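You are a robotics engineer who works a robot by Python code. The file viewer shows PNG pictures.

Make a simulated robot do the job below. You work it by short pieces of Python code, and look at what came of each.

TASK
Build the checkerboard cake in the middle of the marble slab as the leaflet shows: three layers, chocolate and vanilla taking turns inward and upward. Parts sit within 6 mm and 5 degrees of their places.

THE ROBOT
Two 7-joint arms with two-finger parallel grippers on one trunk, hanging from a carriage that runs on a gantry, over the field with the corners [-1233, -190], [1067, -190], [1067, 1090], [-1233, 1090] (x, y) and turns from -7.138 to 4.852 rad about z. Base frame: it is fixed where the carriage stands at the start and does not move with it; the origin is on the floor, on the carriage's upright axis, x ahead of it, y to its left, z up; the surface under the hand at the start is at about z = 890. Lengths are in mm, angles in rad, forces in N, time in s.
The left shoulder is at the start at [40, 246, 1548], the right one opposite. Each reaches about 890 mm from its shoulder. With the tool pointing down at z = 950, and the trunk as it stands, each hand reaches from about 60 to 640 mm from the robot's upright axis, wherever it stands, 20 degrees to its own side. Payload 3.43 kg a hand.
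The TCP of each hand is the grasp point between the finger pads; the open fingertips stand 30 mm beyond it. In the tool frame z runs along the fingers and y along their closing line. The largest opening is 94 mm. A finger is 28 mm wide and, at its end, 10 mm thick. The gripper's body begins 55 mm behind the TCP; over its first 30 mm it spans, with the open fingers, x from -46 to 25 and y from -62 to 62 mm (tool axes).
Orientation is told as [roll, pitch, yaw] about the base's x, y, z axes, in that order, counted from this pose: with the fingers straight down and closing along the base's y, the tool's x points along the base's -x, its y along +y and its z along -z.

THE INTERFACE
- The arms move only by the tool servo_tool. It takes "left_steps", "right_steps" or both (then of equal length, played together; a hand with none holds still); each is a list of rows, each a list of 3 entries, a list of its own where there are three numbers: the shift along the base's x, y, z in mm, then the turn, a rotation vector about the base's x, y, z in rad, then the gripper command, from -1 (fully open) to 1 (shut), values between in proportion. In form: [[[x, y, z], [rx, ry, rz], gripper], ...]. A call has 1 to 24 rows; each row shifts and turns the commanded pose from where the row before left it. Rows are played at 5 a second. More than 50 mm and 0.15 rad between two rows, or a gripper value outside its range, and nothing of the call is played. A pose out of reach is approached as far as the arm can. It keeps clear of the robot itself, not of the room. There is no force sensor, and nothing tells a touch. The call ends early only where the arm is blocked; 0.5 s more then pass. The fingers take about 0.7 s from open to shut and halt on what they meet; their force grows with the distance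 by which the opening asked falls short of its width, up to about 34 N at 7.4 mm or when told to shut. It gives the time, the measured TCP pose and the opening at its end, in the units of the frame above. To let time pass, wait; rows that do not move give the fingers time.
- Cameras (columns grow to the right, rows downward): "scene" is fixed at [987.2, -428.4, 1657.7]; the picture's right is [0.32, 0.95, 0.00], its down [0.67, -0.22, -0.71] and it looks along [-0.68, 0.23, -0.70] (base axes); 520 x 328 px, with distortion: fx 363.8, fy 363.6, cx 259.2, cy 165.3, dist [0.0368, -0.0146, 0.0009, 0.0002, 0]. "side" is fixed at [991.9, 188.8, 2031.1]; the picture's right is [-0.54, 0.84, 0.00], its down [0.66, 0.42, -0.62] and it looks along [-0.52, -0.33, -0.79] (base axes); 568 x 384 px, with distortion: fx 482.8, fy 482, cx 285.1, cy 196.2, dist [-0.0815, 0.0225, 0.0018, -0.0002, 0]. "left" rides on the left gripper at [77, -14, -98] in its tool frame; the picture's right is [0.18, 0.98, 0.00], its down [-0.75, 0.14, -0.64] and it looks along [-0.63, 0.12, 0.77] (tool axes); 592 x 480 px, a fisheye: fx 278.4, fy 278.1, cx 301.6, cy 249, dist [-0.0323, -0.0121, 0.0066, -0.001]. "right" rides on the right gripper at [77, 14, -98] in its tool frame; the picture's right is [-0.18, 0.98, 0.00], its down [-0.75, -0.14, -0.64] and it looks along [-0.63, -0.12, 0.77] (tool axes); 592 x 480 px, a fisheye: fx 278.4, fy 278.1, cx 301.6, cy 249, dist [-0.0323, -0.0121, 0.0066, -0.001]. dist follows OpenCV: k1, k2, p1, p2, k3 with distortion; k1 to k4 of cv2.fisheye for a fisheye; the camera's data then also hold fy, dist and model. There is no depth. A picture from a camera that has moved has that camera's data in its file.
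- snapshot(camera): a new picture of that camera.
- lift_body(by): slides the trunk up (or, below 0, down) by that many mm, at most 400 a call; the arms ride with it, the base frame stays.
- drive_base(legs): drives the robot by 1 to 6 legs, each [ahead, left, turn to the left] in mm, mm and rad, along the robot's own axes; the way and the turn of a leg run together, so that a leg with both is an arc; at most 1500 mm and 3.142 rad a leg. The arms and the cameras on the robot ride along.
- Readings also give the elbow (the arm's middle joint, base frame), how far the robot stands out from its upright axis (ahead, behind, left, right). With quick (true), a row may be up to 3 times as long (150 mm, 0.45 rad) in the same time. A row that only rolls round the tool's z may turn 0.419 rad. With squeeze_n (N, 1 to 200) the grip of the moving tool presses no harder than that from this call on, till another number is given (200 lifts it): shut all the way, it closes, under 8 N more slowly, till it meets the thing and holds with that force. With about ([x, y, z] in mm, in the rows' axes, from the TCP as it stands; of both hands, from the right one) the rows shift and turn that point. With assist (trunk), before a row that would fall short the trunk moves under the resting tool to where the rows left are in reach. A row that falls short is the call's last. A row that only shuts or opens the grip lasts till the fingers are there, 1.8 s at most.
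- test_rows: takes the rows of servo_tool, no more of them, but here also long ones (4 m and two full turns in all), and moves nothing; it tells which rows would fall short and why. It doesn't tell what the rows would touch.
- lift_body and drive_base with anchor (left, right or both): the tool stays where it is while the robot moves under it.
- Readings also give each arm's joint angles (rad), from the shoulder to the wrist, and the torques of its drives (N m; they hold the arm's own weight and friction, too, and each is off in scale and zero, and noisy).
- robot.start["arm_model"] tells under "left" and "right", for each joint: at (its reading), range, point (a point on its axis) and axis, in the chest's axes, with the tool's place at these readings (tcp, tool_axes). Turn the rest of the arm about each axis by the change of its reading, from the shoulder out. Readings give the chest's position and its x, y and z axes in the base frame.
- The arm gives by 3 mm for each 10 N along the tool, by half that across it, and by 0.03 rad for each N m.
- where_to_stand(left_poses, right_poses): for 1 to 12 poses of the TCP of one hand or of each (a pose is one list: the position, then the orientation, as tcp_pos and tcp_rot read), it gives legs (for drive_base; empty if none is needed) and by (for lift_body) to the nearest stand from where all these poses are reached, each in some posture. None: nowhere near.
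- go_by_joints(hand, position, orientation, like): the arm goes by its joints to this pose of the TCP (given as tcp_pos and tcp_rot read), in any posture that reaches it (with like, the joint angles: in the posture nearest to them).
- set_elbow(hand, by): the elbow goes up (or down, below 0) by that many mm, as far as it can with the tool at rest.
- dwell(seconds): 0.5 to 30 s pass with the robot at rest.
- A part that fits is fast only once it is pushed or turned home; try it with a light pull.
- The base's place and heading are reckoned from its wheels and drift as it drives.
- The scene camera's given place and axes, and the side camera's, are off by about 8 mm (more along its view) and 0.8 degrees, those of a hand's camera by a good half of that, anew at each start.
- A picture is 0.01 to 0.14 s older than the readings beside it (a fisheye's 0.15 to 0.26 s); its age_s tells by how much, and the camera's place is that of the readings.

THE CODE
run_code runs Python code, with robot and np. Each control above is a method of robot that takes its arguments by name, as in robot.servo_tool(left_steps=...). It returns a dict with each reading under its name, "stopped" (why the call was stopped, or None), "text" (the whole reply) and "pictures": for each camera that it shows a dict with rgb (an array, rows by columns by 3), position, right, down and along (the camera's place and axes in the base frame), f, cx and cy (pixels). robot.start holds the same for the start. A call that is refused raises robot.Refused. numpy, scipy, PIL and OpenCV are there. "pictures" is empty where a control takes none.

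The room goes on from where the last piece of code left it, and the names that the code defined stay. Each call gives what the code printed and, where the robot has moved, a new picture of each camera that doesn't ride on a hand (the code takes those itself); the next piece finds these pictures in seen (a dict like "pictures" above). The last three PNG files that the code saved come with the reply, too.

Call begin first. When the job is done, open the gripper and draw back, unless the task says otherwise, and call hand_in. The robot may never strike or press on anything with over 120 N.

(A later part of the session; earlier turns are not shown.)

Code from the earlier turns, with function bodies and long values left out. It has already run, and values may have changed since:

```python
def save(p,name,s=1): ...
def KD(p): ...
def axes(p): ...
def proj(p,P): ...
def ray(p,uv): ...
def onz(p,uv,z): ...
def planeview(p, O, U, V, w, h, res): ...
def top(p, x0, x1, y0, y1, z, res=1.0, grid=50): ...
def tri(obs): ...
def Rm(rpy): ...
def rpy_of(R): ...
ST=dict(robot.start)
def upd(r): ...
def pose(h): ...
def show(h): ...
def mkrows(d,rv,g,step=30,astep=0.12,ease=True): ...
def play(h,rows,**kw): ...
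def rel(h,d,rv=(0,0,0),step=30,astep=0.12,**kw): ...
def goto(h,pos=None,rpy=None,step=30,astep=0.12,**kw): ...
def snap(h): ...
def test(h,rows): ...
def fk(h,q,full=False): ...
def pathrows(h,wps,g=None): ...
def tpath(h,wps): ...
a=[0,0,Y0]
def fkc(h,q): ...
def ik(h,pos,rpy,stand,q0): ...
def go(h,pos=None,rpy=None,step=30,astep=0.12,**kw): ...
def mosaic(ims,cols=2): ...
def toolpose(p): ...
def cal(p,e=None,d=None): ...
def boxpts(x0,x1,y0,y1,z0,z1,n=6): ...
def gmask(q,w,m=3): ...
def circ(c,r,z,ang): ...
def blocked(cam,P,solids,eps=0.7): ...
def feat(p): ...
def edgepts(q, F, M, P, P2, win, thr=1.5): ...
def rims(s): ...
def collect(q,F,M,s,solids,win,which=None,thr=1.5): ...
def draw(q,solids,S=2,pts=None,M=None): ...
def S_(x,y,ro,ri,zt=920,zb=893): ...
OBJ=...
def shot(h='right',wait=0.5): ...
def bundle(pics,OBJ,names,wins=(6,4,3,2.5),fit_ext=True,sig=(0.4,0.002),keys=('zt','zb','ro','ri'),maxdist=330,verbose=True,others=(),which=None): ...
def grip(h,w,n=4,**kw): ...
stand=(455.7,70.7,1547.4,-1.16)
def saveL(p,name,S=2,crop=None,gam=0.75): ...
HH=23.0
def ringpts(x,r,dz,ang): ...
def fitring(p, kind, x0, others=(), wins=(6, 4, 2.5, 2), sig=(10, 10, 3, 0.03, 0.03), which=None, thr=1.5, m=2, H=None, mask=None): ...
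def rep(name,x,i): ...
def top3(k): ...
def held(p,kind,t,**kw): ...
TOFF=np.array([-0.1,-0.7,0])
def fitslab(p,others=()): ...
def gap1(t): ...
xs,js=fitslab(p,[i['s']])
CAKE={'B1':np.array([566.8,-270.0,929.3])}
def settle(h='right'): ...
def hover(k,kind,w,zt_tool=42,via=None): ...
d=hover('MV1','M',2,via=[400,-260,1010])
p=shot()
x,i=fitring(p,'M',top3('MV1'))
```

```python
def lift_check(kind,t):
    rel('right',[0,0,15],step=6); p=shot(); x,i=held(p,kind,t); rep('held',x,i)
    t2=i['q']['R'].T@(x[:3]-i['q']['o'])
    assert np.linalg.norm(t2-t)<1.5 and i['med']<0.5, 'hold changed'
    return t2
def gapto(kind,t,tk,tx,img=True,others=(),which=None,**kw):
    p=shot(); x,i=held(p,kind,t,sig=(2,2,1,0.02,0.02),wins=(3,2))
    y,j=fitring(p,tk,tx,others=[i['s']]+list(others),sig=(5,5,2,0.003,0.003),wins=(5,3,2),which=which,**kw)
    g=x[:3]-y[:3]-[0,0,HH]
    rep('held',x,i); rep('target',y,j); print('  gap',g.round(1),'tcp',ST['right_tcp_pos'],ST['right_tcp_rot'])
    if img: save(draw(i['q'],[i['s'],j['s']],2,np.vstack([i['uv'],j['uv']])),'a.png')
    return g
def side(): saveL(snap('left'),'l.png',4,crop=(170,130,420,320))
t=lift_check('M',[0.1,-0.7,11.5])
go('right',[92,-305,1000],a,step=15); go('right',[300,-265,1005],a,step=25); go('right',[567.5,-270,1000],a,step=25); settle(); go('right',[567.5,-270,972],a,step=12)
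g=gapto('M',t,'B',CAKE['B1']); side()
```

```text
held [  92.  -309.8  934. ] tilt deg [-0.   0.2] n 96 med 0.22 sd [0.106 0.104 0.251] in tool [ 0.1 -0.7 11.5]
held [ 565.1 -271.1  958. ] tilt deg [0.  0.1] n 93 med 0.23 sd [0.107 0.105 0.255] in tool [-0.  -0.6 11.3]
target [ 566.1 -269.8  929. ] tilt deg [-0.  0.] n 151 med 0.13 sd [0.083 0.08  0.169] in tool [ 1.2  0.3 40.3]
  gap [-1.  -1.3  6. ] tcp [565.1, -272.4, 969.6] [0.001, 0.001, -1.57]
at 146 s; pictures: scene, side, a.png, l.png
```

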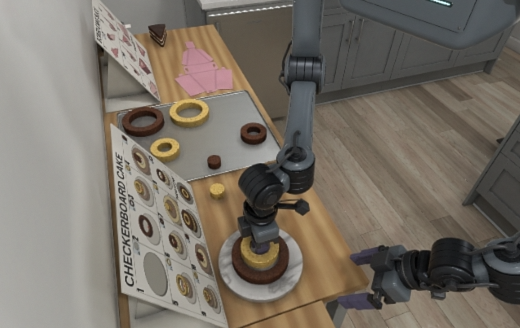

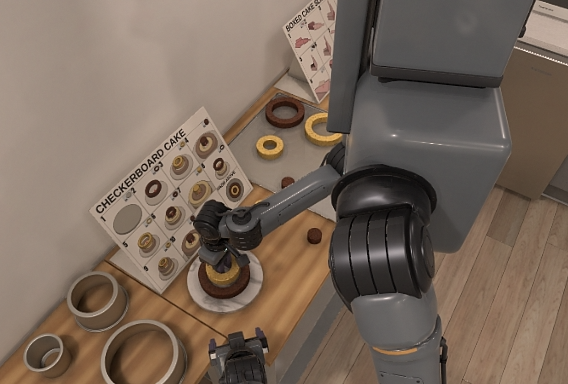

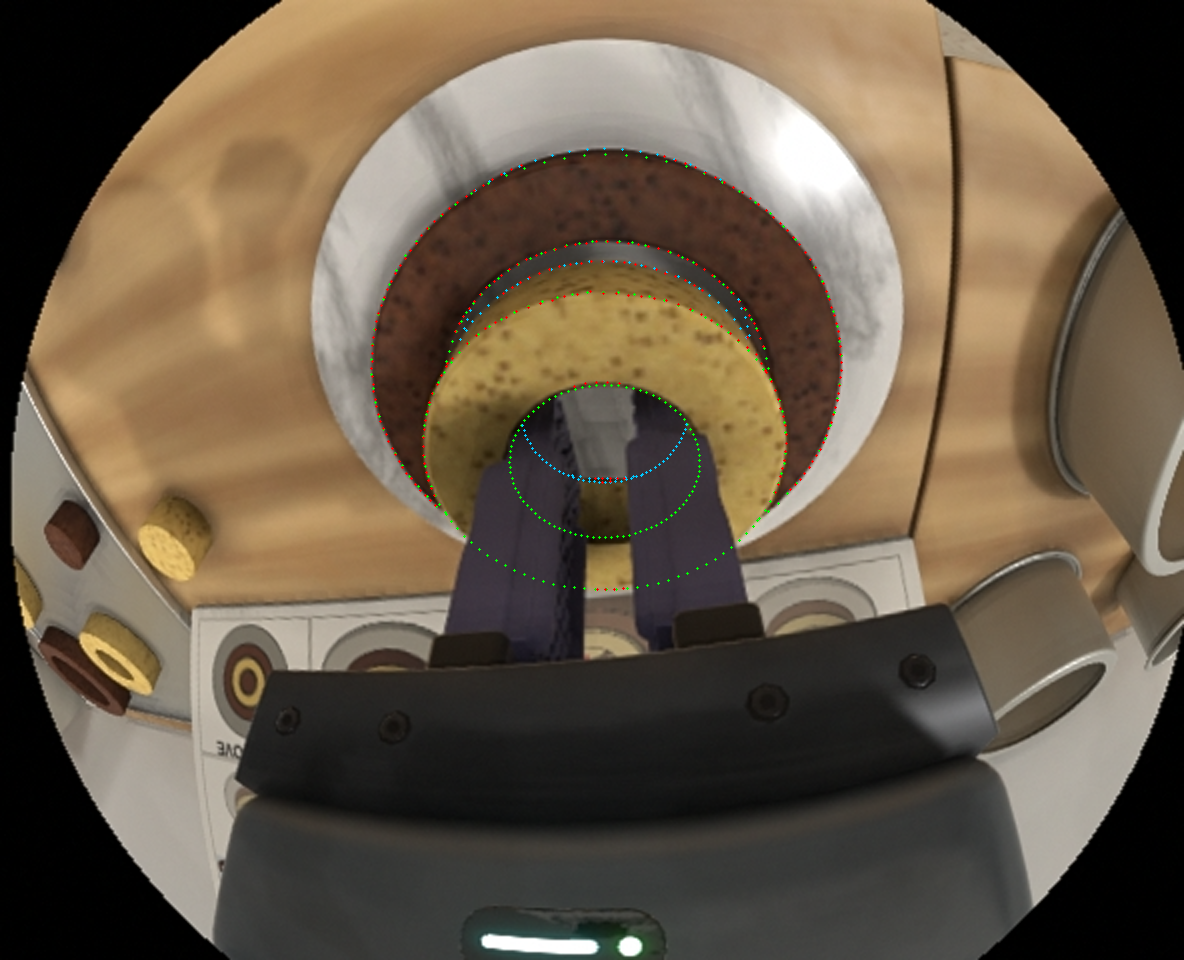

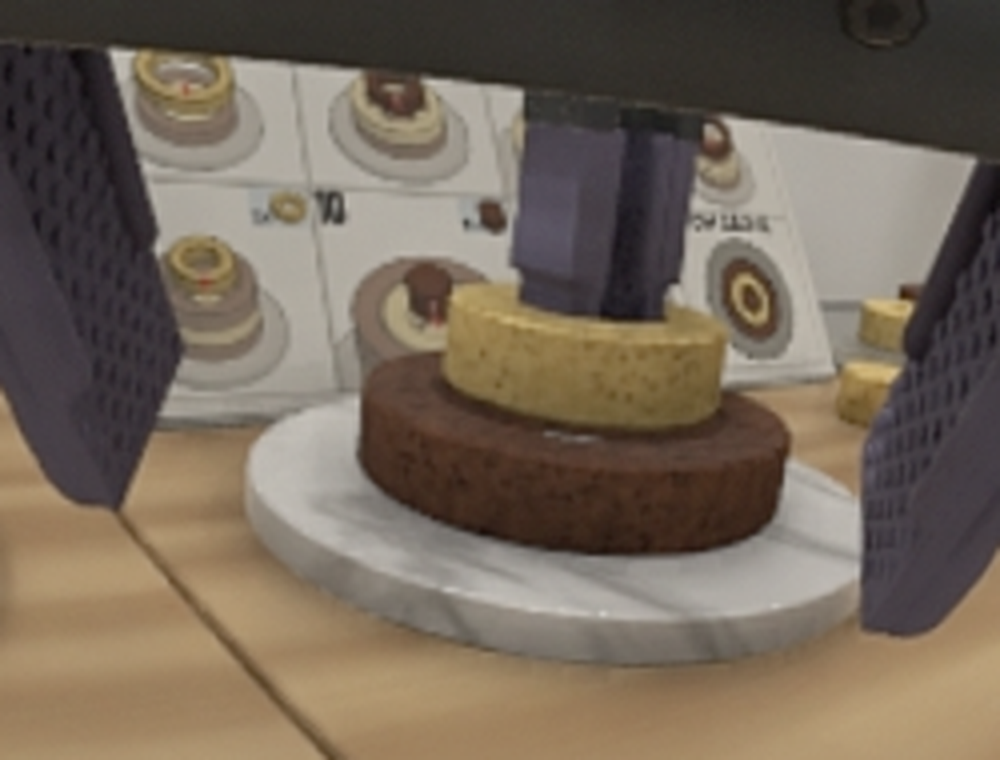

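```python
rel('right',[-g[0],-g[1],-2]); g=gapto('M',t,'B',CAKE['B1'])
if np.hypot(*g[:2])>0.9:
    rel('right',[-g[0],-g[1],0]); g=gapto('M',t,'B',CAKE['B1'])
assert np.hypot(*g[:2])<1.2
rel('right',[-g[0]*.7,-g[1]*.7,-g[2]-8],step=4); g=gapto('M',t,'B',CAKE['B1']); side()
```

```text
held [ 566.2 -270.5  956.7] tilt deg [-0.1  0. ] n 96 med 0.22 sd [0.105 0.103 0.244] in tool [-0.  -0.6 11.3]
target [ 565.9 -270.2  929.6] tilt deg [-0. -0.] n 144 med 0.14 sd [0.083 0.08  0.175] in tool [ 0.2 -1.  38.4]
  gap [ 0.2 -0.3  4.1] tcp [566.7, -269.7, 968.4] [0.001, 0.001, -1.57]
held [ 567.2 -267.9  945.4] tilt deg [-0.1  0.1] n 95 med 0.27 sd [0.104 0.11  0.244] in tool [-0.  -0.6 11.2]
target [ 567.2 -269.1  930. ] tilt deg [-0. -0.] n 140 med 0.17 sd [0.088 0.076 0.155] in tool [-1.3 -0.7 26.7]
  gap [ 0.1  1.2 -7.6] tcp [566.8, -269.7, 955.3] [0.001, 0.001, -1.57]
at 149 s; pictures: scene, side, a.png, l.png
```

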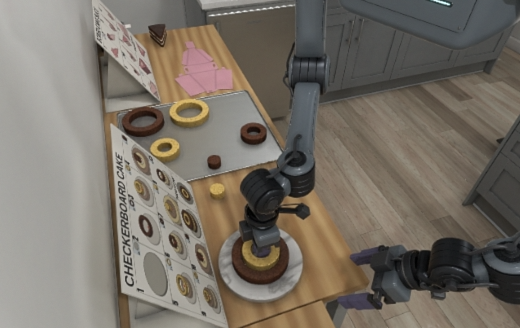

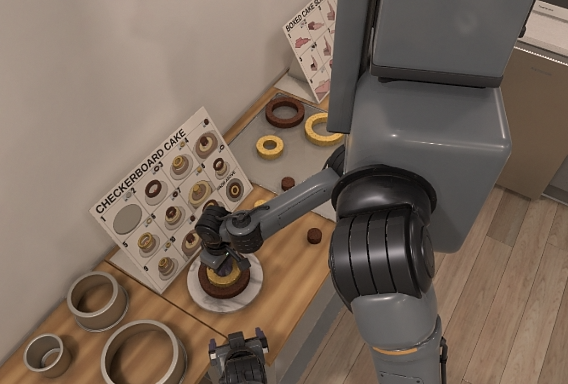

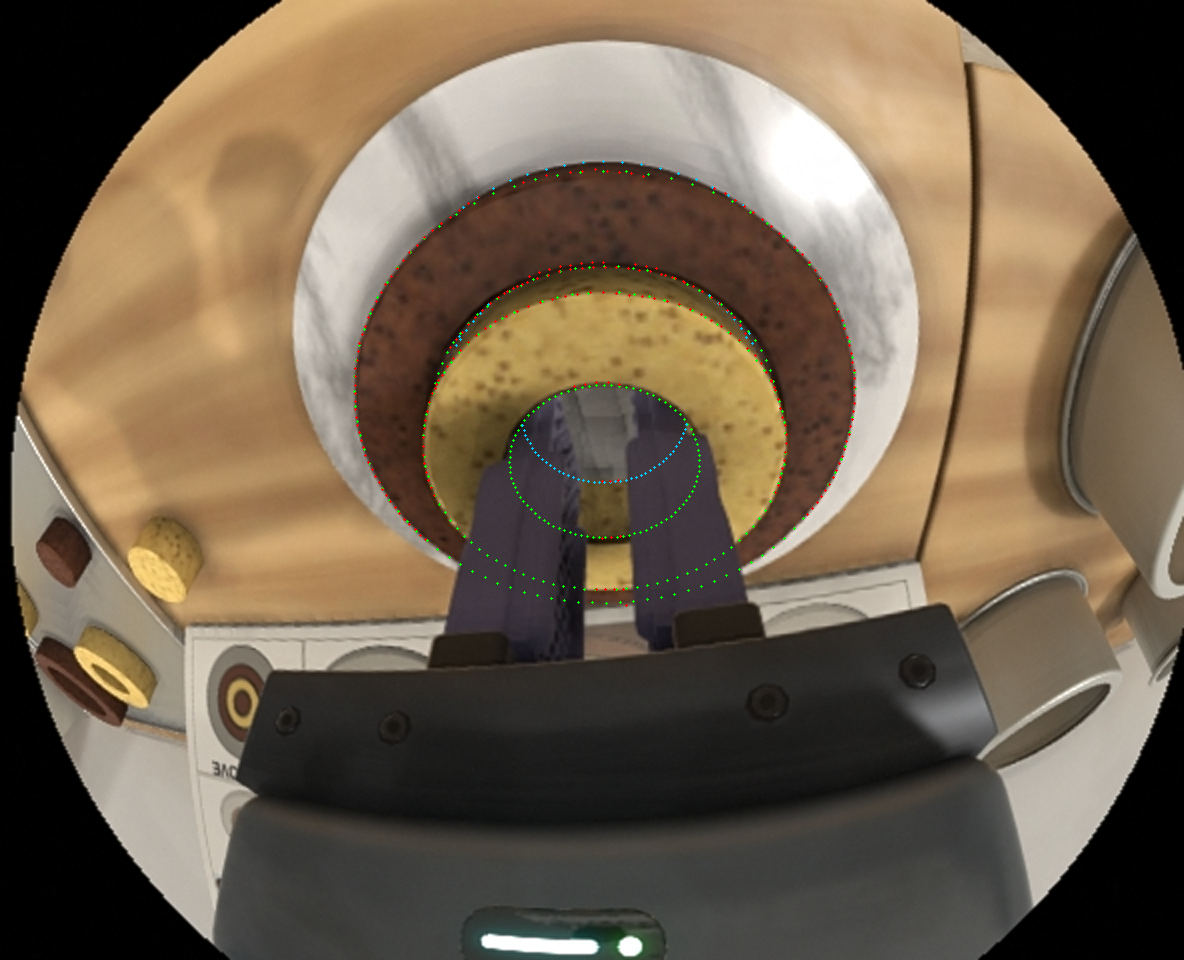

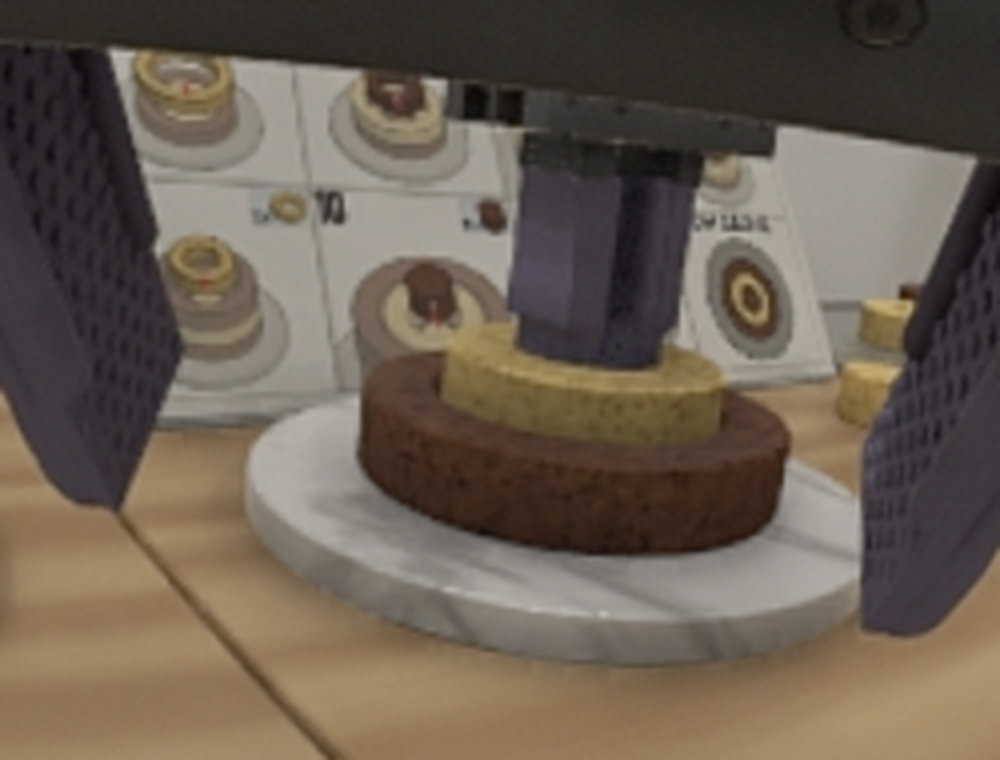

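```python
rel('right',[0,-0.6,-13],step=4); g=gapto('M',t,'B',CAKE['B1'])
rel('right',[-g[0]*.6,-g[1]*.6,-(g[2]+HH)-0.7],step=4); g=gapto('M',t,'B',CAKE['B1']); side()
```

```text
held [ 566.7 -269.6  932. ] tilt deg [0.1 0.2] n 78 med 0.18 sd [0.1   0.128 0.251] in tool [-0.  -0.6 11.2]
target [ 566.9 -270.   928.9] tilt deg [-0.1  0.1] n 152 med 0.19 sd [0.081 0.068 0.131] in tool [-0.4 -0.4 14.2]
  gap [ -0.2   0.4 -20. ] tcp [566.4, -269.9, 943.9] [0.001, 0.001, -1.57]
held [ 566.2 -269.9  929.9] tilt deg [-0.   0.2] n 79 med 0.18 sd [0.102 0.127 0.252] in tool [-0.1 -0.6 11.3]
target [ 566.7 -269.7  929.5] tilt deg [0. 0.] n 152 med 0.2 sd [0.077 0.067 0.132] in tool [ 0.1 -0.2 11.7]
  gap [ -0.4  -0.1 -22.6] tcp [565.5, -269.7, 941.4] [0.001, 0.0, -1.57]
at 152 s; pictures: scene, side, a.png, l.png
```

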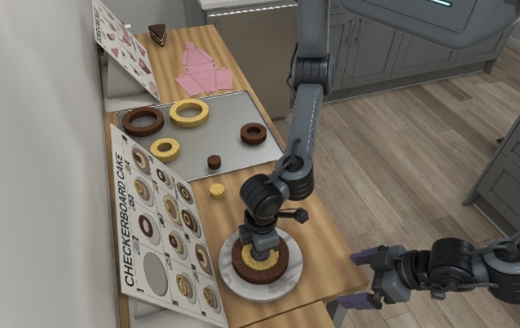

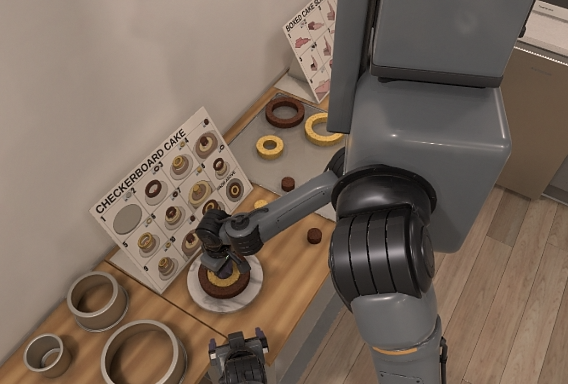

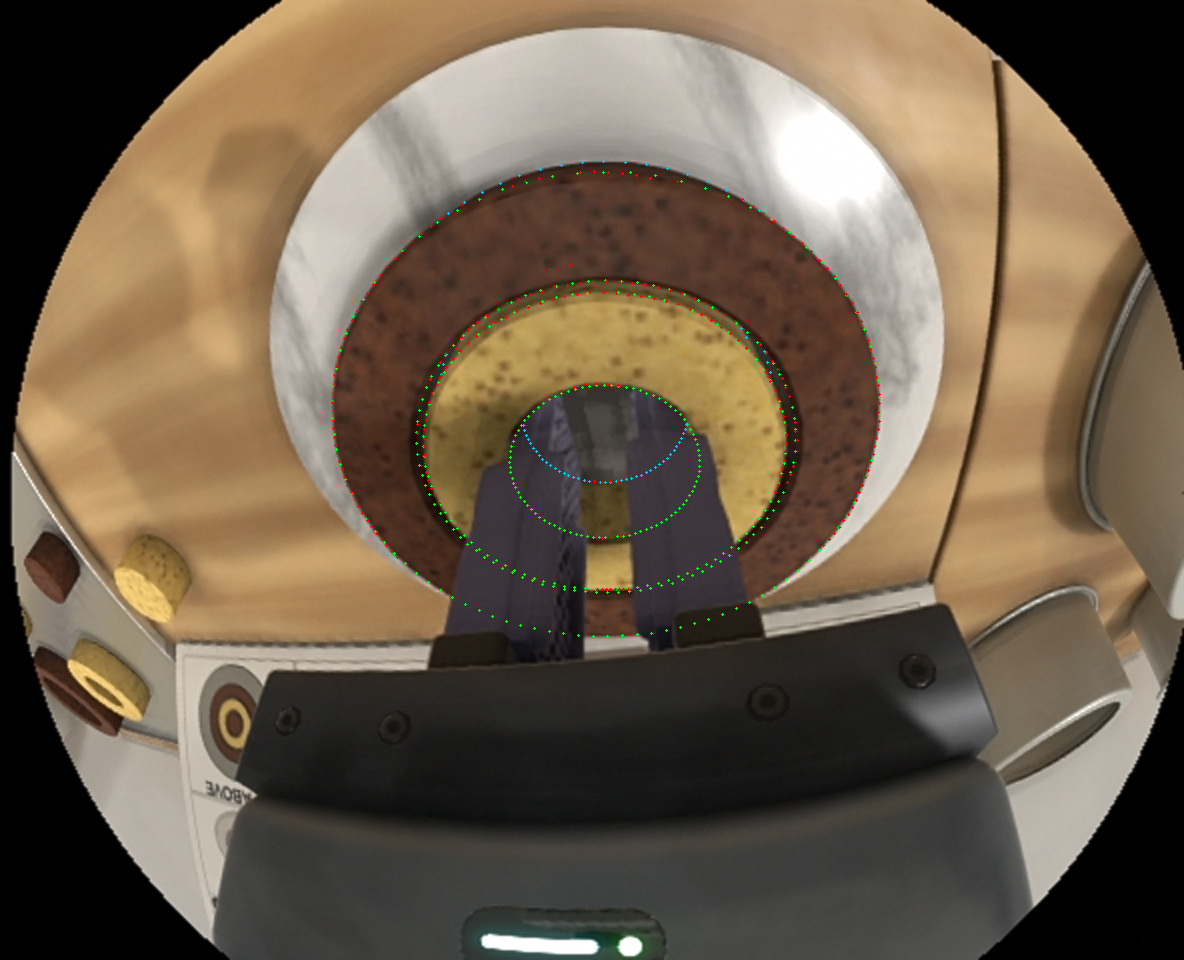

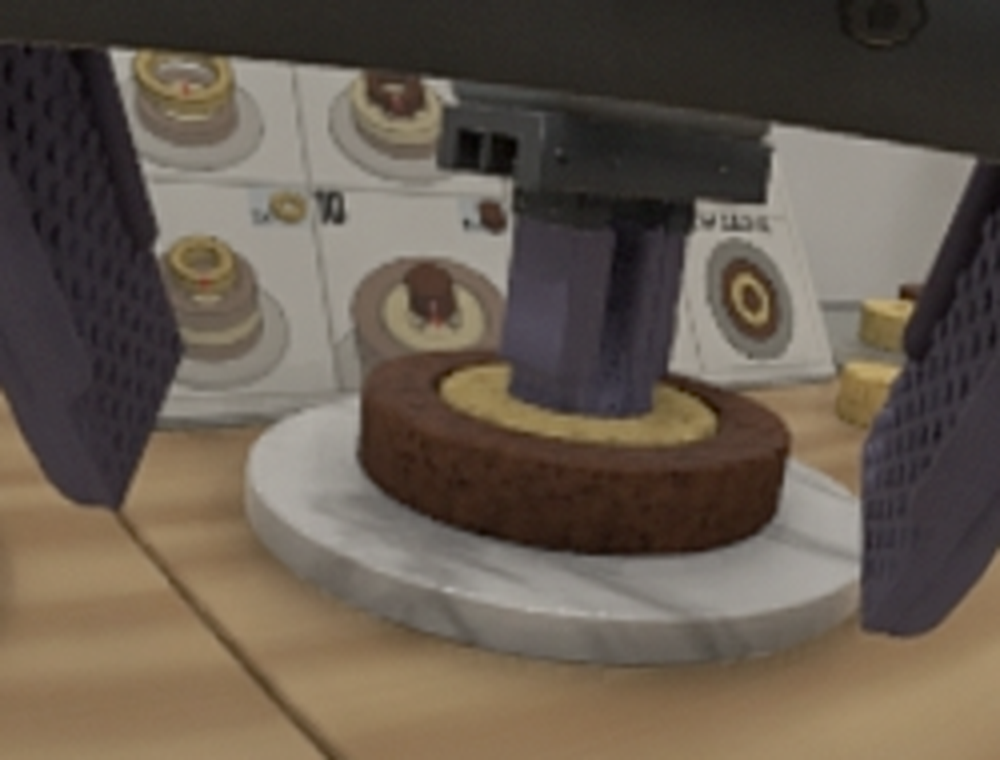

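```python
def layercheck(z,kinds='BM',img='b.png'):
    p=shot(); c=CAKE['B1']; out={}; sol=[]; pts=[]
    for k in kinds:
        wh=[('ro','zt')] if k=='C' else [('ro','zt'),('ri','zt')]
        x,i=fitring(p,k,[c[0],c[1],z],which=wh,wins=(3,2.5,2),sig=(3,3,2,0.02,0.02)); out[k]=x; sol.append(i['s']); pts.append(i['uv']); rep(k,x,i)
    xs,js=fitslab(p,sol); print({k:(v[:3]-xs[:3]).round(1).tolist() for k,v in out.items()})
    im=draw(i['q'],[],2,np.vstack(pts)); save(im[:620,250:950],img)
    return out
print(grip('right',2,4)); rel('right',[0,0,45],step=10); go('right',[567,-300,1000],a)
layercheck(929.3)
d=hover('CC1','C',58,zt_tool=45,via=[400,-270,1010]); print(d)
```

```text
2.8
B [ 567.3 -269.6  929.4] tilt deg [0.1 0.2] n 164 med 0.14 sd [0.188 0.142 0.208] in tool [31. -1. 72.]
M [ 566.9 -269.8  929.8] tilt deg [-0.1 -0. ] n 151 med 0.15 sd [0.109 0.104 0.331] in tool [30.9 -1.5 71.7]
{'B': [-0.6, -0.6, 25.6], 'M': [-1.0, -0.7, 26.0]}
Traceback (most recent call last):
  File "code39", line 12, in <module>
    d=hover('CC1','C',58,zt_tool=45,via=[400,-270,1010]); print(d)
  File "code34", line 7, in hover
    go('right',[c[0],c[1],1000],a); settle(); go('right',[c[0],c[1],c[2]+zt_tool],a,step=14)
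                                              ~~^^^^^^^^^^^^^^^^^^^^^^^^^^^^^^^^^^^^^^^^^^^^
  File "code15", line 7, in go
    if 'every row' not in t: raise RuntimeError(t)
                             ^^^^^^^^^^^^^^^^^^^^^
RuntimeError: right hand would fall short: row 1 (row 1: the arm would meet the robot's body; short by 18.0 mm and 0.0 rad; another posture of the arm reaches the last pose; with assist the robot looks for a place from which the rows are in reach)
at 164 s; pictures: scene, side, b.png
```

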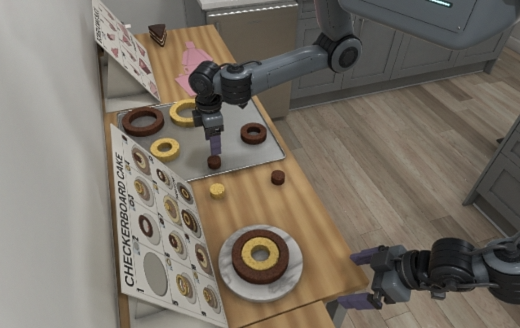

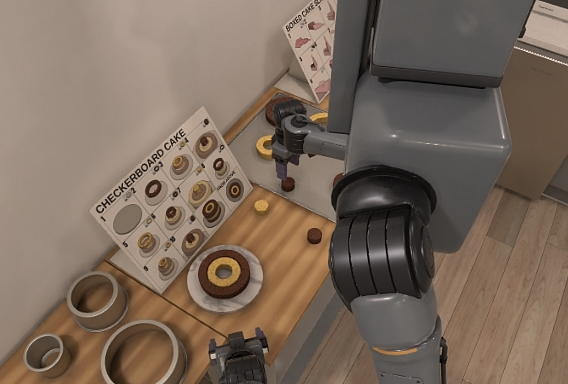

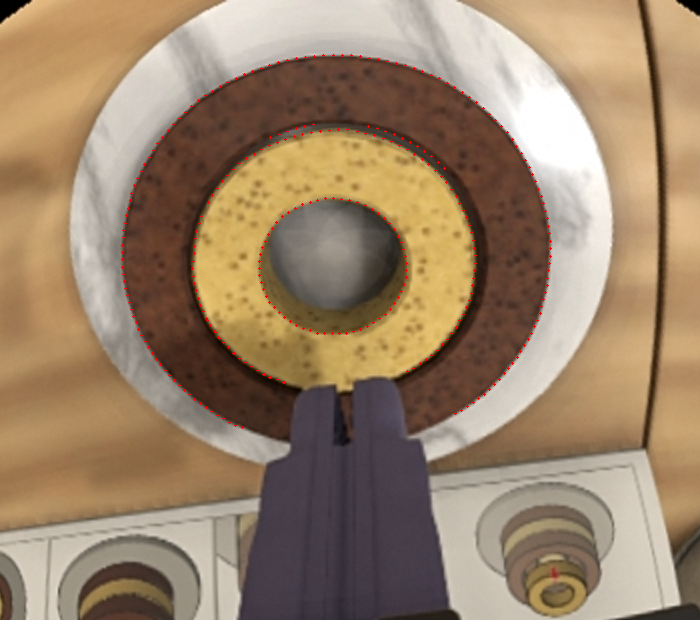

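```python
show('right')
r=upd(robot.set_elbow(hand='right',by=50)); show('right')
print(tpath('right',[[214.5,-290.7,935]+a,[214.5,-290.7,1000]+a,[567,-270,1000]+a,[567,-270,950]+a]))
```

```text
right [216.8, -290.1, 1001.4] [0.001, 0.0, -1.57] w 57.9 q [-0.417, -0.145, 0.291, 1.998, 0.763, -1.557, -0.677] elb [240.6, 55.1, 1227.9] t 164.2
right [216.8, -290.0, 1001.4] [0.001, 0.0, -1.57] w 57.9 q [-0.417, -0.145, 0.291, 1.998, 0.763, -1.557, -0.675] elb [240.6, 55.1, 1227.9] t 164.6
right hand would fall short: row 1, 2 (row 1: the arm would meet the robot's body; short by 47.0 mm and 0.0 rad; another posture of the arm reaches the last pose; with assist the robot looks for a place from which the rows are in reach)
at 165 s; pictures: scene, side
```

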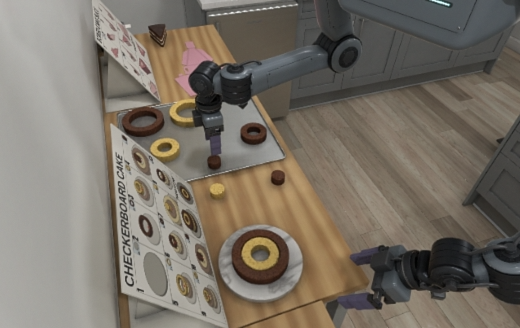

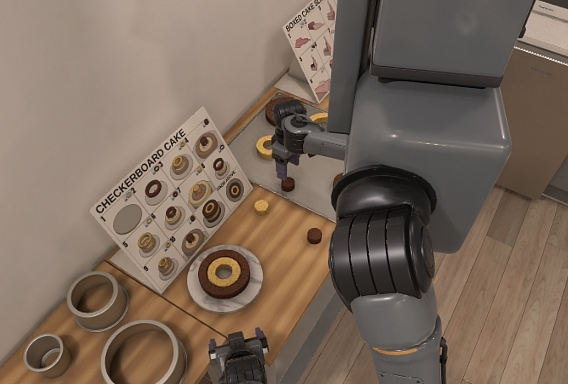

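```python
qs=np.array([-0.4,0.35,-0.1,1.9,-0.3,-1.45,0.8])
for pos in ((215,-250,1040),(215,-290,935),(567,-270,950),(567,-270,1040),(330,-131,935)):
    q,er=ik('right',pos,a,stand,qs); print(pos,q.round(2),round(er,1),fk('right',q,True)[2][3].round())
print(tpath('right',[[215,-260,1040]+a]))
q1,er=ik('right',(215,-260,1040),a,stand,qs); qn=np.array(ST['right_joint angles'])
for s in np.linspace(0,1,7):
    P,R=fk('right',qn+(q1-qn)*s); print(P.round(),rpy_of(R).round(2))
```

```text
(215, -250, 1040) [-0.57 -0.28  0.42  2.21  0.17 -1.59 -0.26] 0.0 [ 260.  110. 1253.]
(215, -290, 935) [-0.43 -0.05  0.5   1.78 -0.7  -1.32  0.62] 0.0 [ 202.   44. 1226.]
(567, -270, 950) [ 0.03  0.04 -0.55  1.46 -0.45 -1.46  1.41] 0.0 [ 263.  -95. 1208.]
(567, -270, 1040) [-0.03  0.02 -0.59  1.75 -0.   -1.72  1.  ] 0.0 [ 263.  -73. 1207.]
(330, -131, 935) [-0.63  0.51 -0.46  1.98 -0.24 -1.19  1.3 ] 0.0 [  44.   20. 1285.]
every row is in reach
[ 215. -288. 1001.] [ 0.    0.   -1.57]
[ 216. -285. 1006.] [ 0.01  0.   -1.57]
[ 217. -282. 1012.] [ 0.01 -0.   -1.57]
[ 217. -277. 1019.] [ 0.01 -0.   -1.57]
[ 217. -271. 1025.] [ 0.01 -0.   -1.57]
[ 216. -265. 1032.] [ 0.01 -0.   -1.57]
[ 215. -258. 1039.] [-0.    0.   -1.57]
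at 165 s; pictures: scene, side
```

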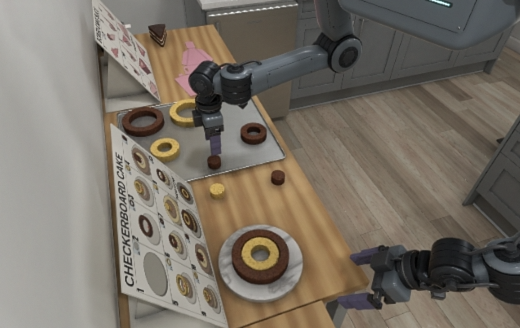

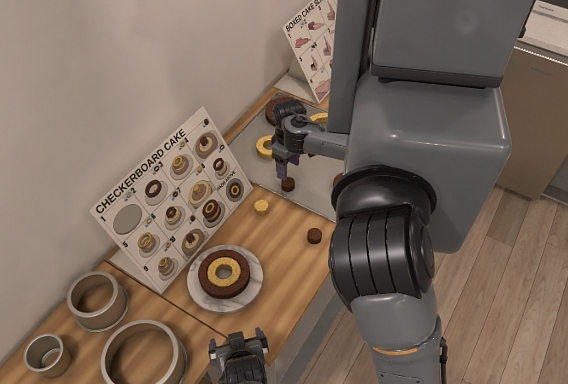

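```python
def repose(pos,like,rp=None):
    rp=rp or a
    q1,er=ik('right',pos,rp,stand,np.array(like)); qn=np.array(ST['right_joint angles'])
    Ps=np.array([fk('right',qn+(q1-qn)*s)[0] for s in np.linspace(0,1,9)]); print(q1.round(2),round(er,1),Ps.min(0).round(),Ps.max(0).round())
    assert Ps[:,2].min()>975 and er<3
    r=upd(robot.go_by_joints(hand='right',position=list(map(float,pos)),orientation=list(map(float,rp)),like=q1.tolist())); show('right')
repose((215,-285,990),[-0.45,-0.1,0.5,1.9,-0.8,-1.45,0.72])
print(tpath('right',[[214.5,-290.7,935]+a,[214.5,-290.7,1000]+a,[567,-270,1000]+a,[567,-270,950]+a]))
```

```text
[-0.34 -0.25  0.73  1.95 -0.98 -1.51  0.62] 0.0 [ 209. -313.  989.] [ 215. -283. 1001.]
Traceback (most recent call last):
  File "code42", line 8, in <module>
    repose((215,-285,990),[-0.45,-0.1,0.5,1.9,-0.8,-1.45,0.72])
    ~~~~~~^^^^^^^^^^^^^^^^^^^^^^^^^^^^^^^^^^^^^^^^^^^^^^^^^^^^^
  File "code42", line 7, in repose
    r=upd(robot.go_by_joints(hand='right',position=list(map(float,pos)),orientation=list(map(float,rp)),like=q1.tolist())); show('right')
          ~~~~~~~~~~~~~~~~~~^^^^^^^^^^^^^^^^^^^^^^^^^^^^^^^^^^^^^^^^^^^^^^^^^^^^^^^^^^^^^^^^^^^^^^^^^^^^^^^^^^^^^^^^^^^^^
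Refused: it found no way there; nothing moved
at 165 s; pictures: scene, side
```

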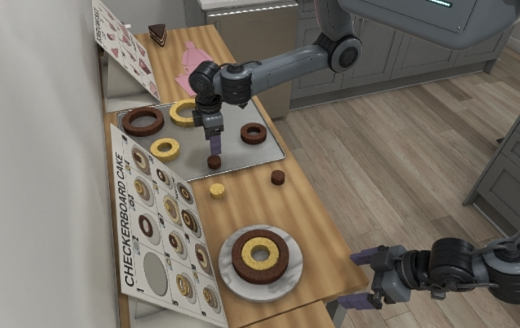

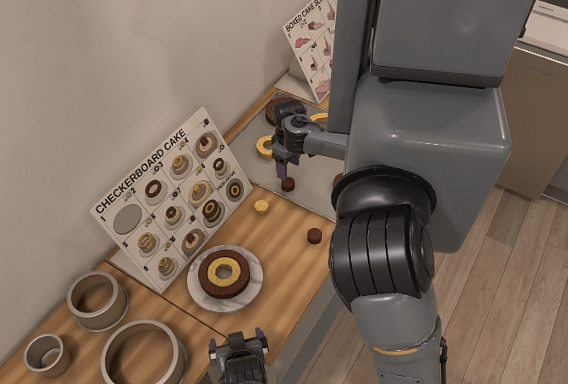

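```python
end=[[214.5,-290.7,965]+a,[214.5,-290.7,935]+a,[214.5,-290.7,975]+a,[400,-270,1000]+a,[567,-270,1000]+a,[567,-270,950]+a]
for pre in ([[330,-200,1000]+a,[330,-200,970]+a],[[200,-200,1000]+a,[200,-200,970]+a],[[150,-350,1000]+a,[150,-350,970]+a],[[400,-270,1000]+a,[400,-270,970]+a],[[330,-290,1000]+a,[330,-290,970]+a]):
    print(pre[0],tpath('right',pre+end))
```

```text
[330, -200, 1000, 0, 0, -1.5707963267948966] right hand would fall short: row 3 (row 3: the arm would meet the robot's body; short by 82.0 mm and 0.0 rad; another posture of the arm reaches the last pose; with assist the robot looks for a place from which the rows are in reach)
[200, -200, 1000, 0, 0, -1.5707963267948966] right hand would fall short: row 1, 2, 3, 4, 5 (row 1: the arm would meet the robot's body; short by 45.0 mm and 0.0 rad; another posture of the arm reaches the last pose; with assist the robot looks for a place from which the rows are in reach)
[150, -350, 1000, 0, 0, -1.5707963267948966] right hand would fall short: row 3, 4, 5, 6 (row 3: the arm would meet the robot's body; short by 37.0 mm and 0.0 rad; another posture of the arm reaches the last pose; with assist the robot looks for a place from which the rows are in reach)
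[400, -270, 1000, 0, 0, -1.5707963267948966] right hand would fall short: row 3 (row 3: the arm would meet the robot's body; short by 40.0 mm and 0.0 rad; another posture of the arm reaches the last pose; with assist the robot looks for a place from which the rows are in reach)
[330, -290, 1000, 0, 0, -1.5707963267948966] right hand would fall short: row 3 (row 3: the arm would meet the robot's body; short by 27.0 mm and 0.0 rad; another posture of the arm reaches the last pose; with assist the robot looks for a place from which the rows are in reach)
at 165 s; pictures: scene, side
```

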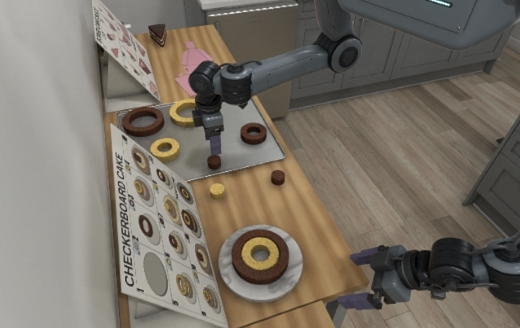

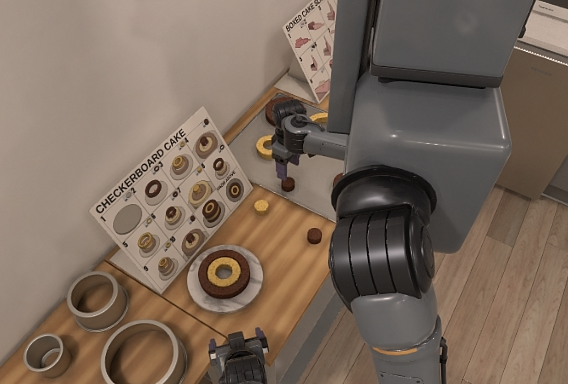

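```python
r=upd(robot.drive_base(legs=[[-80,0,0]],anchor='left')); print(r['text'])
stand=(*ST['chest position'],ST['robot x, y, heading'][2])
print(tpath('right',[[214.5,-290.7,1000]+a]+end))
```

```text
time_s: 166.9
left_tcp_pos: [722.2, -112.8, 989.3]
left_tcp_rot: [0.007, -0.719, -2.329]
left_gripper_width: 93.8
left_joint angles: [-0.199, 0.475, -0.18, 1.684, -0.977, -0.405, 0.113]
left_joint torques: [6.75, 4.66, 3.31, 8.0, -0.09, 0.43, -0.03]
left_elbow: [793.6, 292.5, 1242.9]
right_tcp_pos: [182.8, -217.4, 1001.9]
right_tcp_rot: [0.001, 0.0, -1.57]
right_gripper_width: 57.9
right_joint angles: [-0.417, -0.145, 0.291, 1.998, 0.763, -1.557, -0.675]
right_joint torques: [1.94, 1.53, -0.08, 8.13, 0.04, -0.12, 0.06]
right_elbow: [207.0, 127.0, 1227.8]
trunk travel left (down, up): [-781.0, 0.0]
robot x, y, heading: [423.7, 147.2, -1.163]
stands out: [420.0, 139.0, 469.0, 419.0]
chest position: [423.5, 144.7, 1546.8]
chest axes: [[0.3993, -0.9168, 0.0002], [0.9168, 0.3993, 0.0], [-0.0001, 0.0002, 1.0]]
right hand would fall short: row 7 (row 7: the arm would meet the robot's body; short by 25.0 mm and 0.0 rad; another posture of the arm reaches the last pose; with assist the robot looks for a place from which the rows are in reach)
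at 167 s; pictures: scene, side
```

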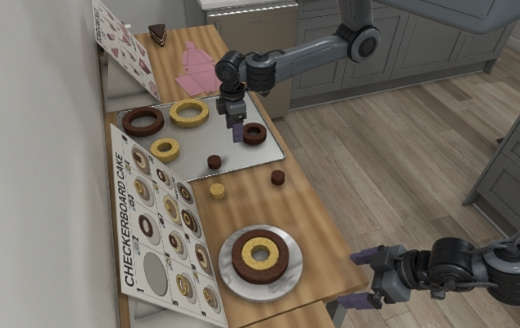

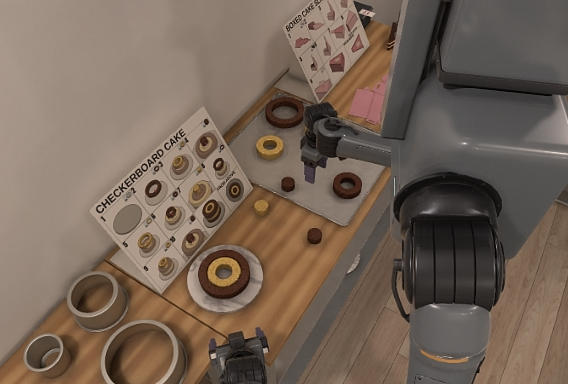

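```python
r=upd(robot.drive_base(legs=[[0,70,0]],anchor='left')); print(ST['robot x, y, heading']); show('left'); show('right')
stand=(*ST['chest position'],ST['robot x, y, heading'][2])
print(tpath('right',[[214.5,-290.7,1000]+a]+end))
```

```text
[491.3, 173.2, -1.161]
left [723.0, -113.3, 988.4] [0.007, -0.721, -2.329] w 93.8 q [-0.175, 0.372, -0.288, 1.7, -0.885, -0.525, 0.098] elb [827.6, 306.8, 1227.2] t 169.2
right [248.9, -187.9, 1001.5] [-0.001, 0.0, -1.57] w 57.9 q [-0.417, -0.145, 0.291, 1.998, 0.763, -1.557, -0.675] elb [273.9, 153.7, 1225.6] t 169.2
every row is in reach
at 169 s; pictures: scene, side
```

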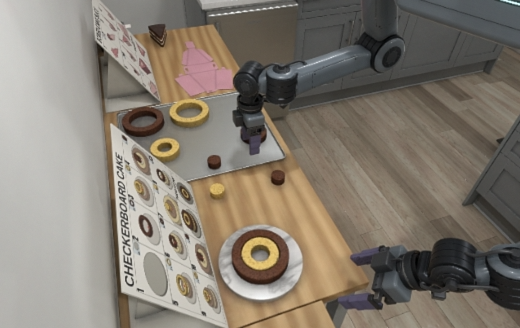

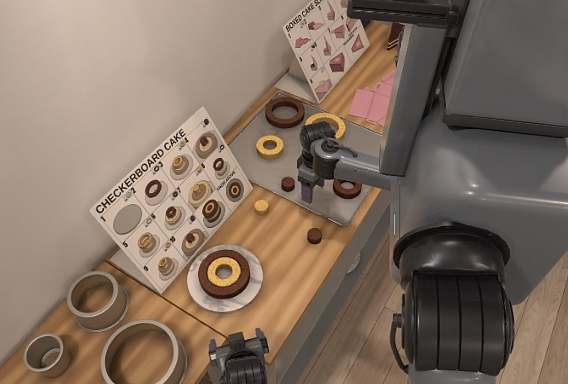

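```python
p1=shot()
go('right',[215,-300,1000],a); p2=shot()
for p,ks in ((p1,['MC','CC2','CC1','CV']),(p2,['MV2','CC1','CV','BV'])):
    for k in ks:
        try:
            x,i=fitring(p,k[0],top3(k),wins=(10,6,4,2.5),sig=(10,10,1,0.003,0.003)); print(k,(x[:3]-top3(k)).round(1),i['n'],i['med'])
        except Exception as ex: print(k,ex)
sol=[OBJ[k] for k in ('MC','CC2','CC1','CV','MV2','BV','BC2','SL')]
save(mosaic([draw(cal(p),sol,1.5) for p in (p1,p2)]),'a.png')
```

```text
MC [0.1 0.1 0.2] 225 0.11
CC2 [ 1.   0.  -0.3] 71 0.13
CC1 [ 0.2 -0.8 -0.3] 82 0.11
CV need at least one array to concatenate
MV2 [ 0.6 -1.  -0.1] 40 0.14
CC1 [ 0.6 -0.8 -0.2] 73 0.15
CV [ 1.2 -0.9  0.2] 82 0.14
BV [ 0.1 -1.5 -0.5] 392 0.14
at 172 s; pictures: scene, side, a.png
```

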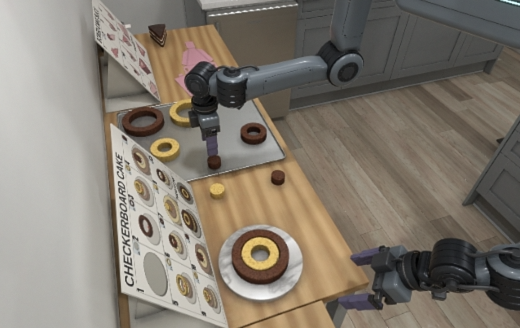

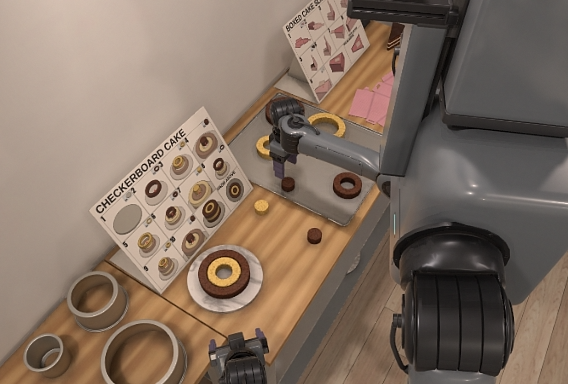

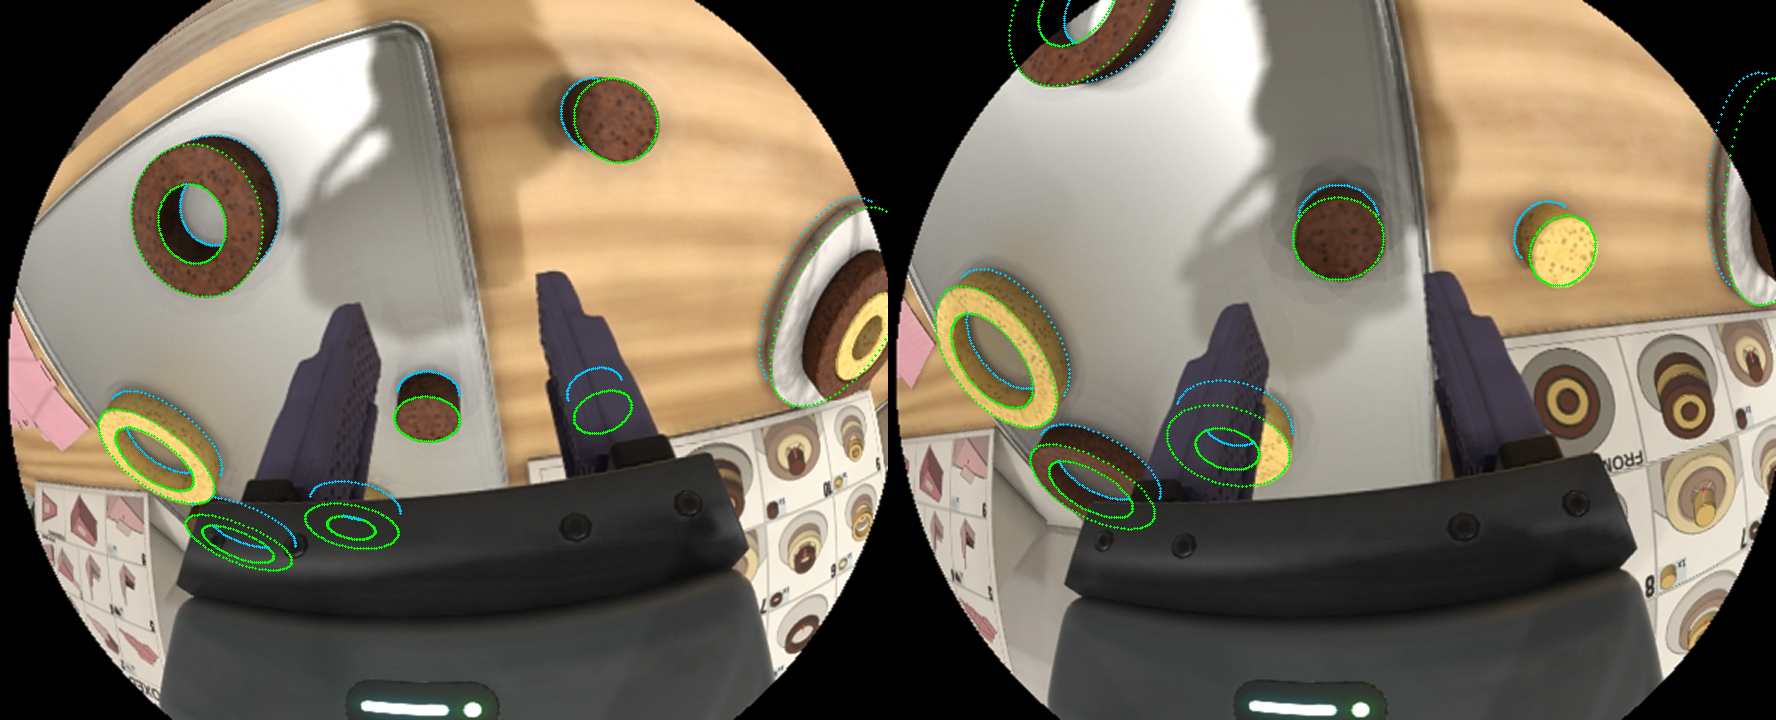

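```python
def hover(k,kind,w,zt_tool=42,via=None):
    c=top3(k); 
    if abs(ST['right_gripper_width']-w)>3: grip('right',w)
    if via is not None: go('right',via,a)
    go('right',[c[0],c[1],1000],a); settle(); go('right',[c[0]+0.7,c[1]-0.7,c[2]+zt_tool],a,step=14)
    for it in range(3):
        p=shot(); x,i=fitring(p,kind,c,sig=(10,10,1.5,0.004,0.004)); rep(k,x,i)
        q=i['q']; d=x[:3]-(q['o']+q['R']@TOFF)
        if np.hypot(*d[:2])<1.2: break
        rel('right',[d[0],d[1],0])
    show('right'); save(draw(i['q'],[i['s']],2,i['uv']),'a.png')
    return d
d=hover('CC1','C',53,zt_tool=42); print(d)
rel('right',[d[0],d[1],d[2]+21.3],step=7); p=shot(); x,i=fitring(p,'C',top3('CC1'),m=0.5,sig=(10,10,1.5,0.004,0.004)); rep('CC1',x,i); show('right')
save(draw(i['q'],[i['s']],2,i['uv']),'b.png')
```

```text
CC1 [ 214.  -290.7  918.3] tilt deg [-0.  0.] n 76 med 0.15 sd [0.128 0.268 0.49 ] in tool [-1.  -3.3 41.1]
CC1 [ 213.4 -291.6  918.7] tilt deg [-0.  0.] n 76 med 0.16 sd [0.123 0.26  0.483] in tool [ 0.4 -0.4 41.1]
right [213.8, -292.4, 960.2] [0.001, 0.0, -1.57] w 53.2 q [-0.07, -0.101, 0.525, 1.609, 0.628, -1.484, -0.749] elb [298.8, 44.4, 1209.2] t 176.9
[  0.40025672   0.53747544 -41.13113457]
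CC1 [ 213.5 -290.3  918.5] tilt deg [0. 0.] n 76 med 0.22 sd [0.115 0.248 0.403] in tool [-0.8 -1.7 21.8]
right [214.8, -291.5, 938.8] [0.001, 0.0, -1.57] w 53.2 q [-0.044, -0.129, 0.571, 1.55, 0.597, -1.421, -0.759] elb [308.9, 37.1, 1208.5] t 178.5
at 179 s; pictures: scene, side, a.png, b.png
```

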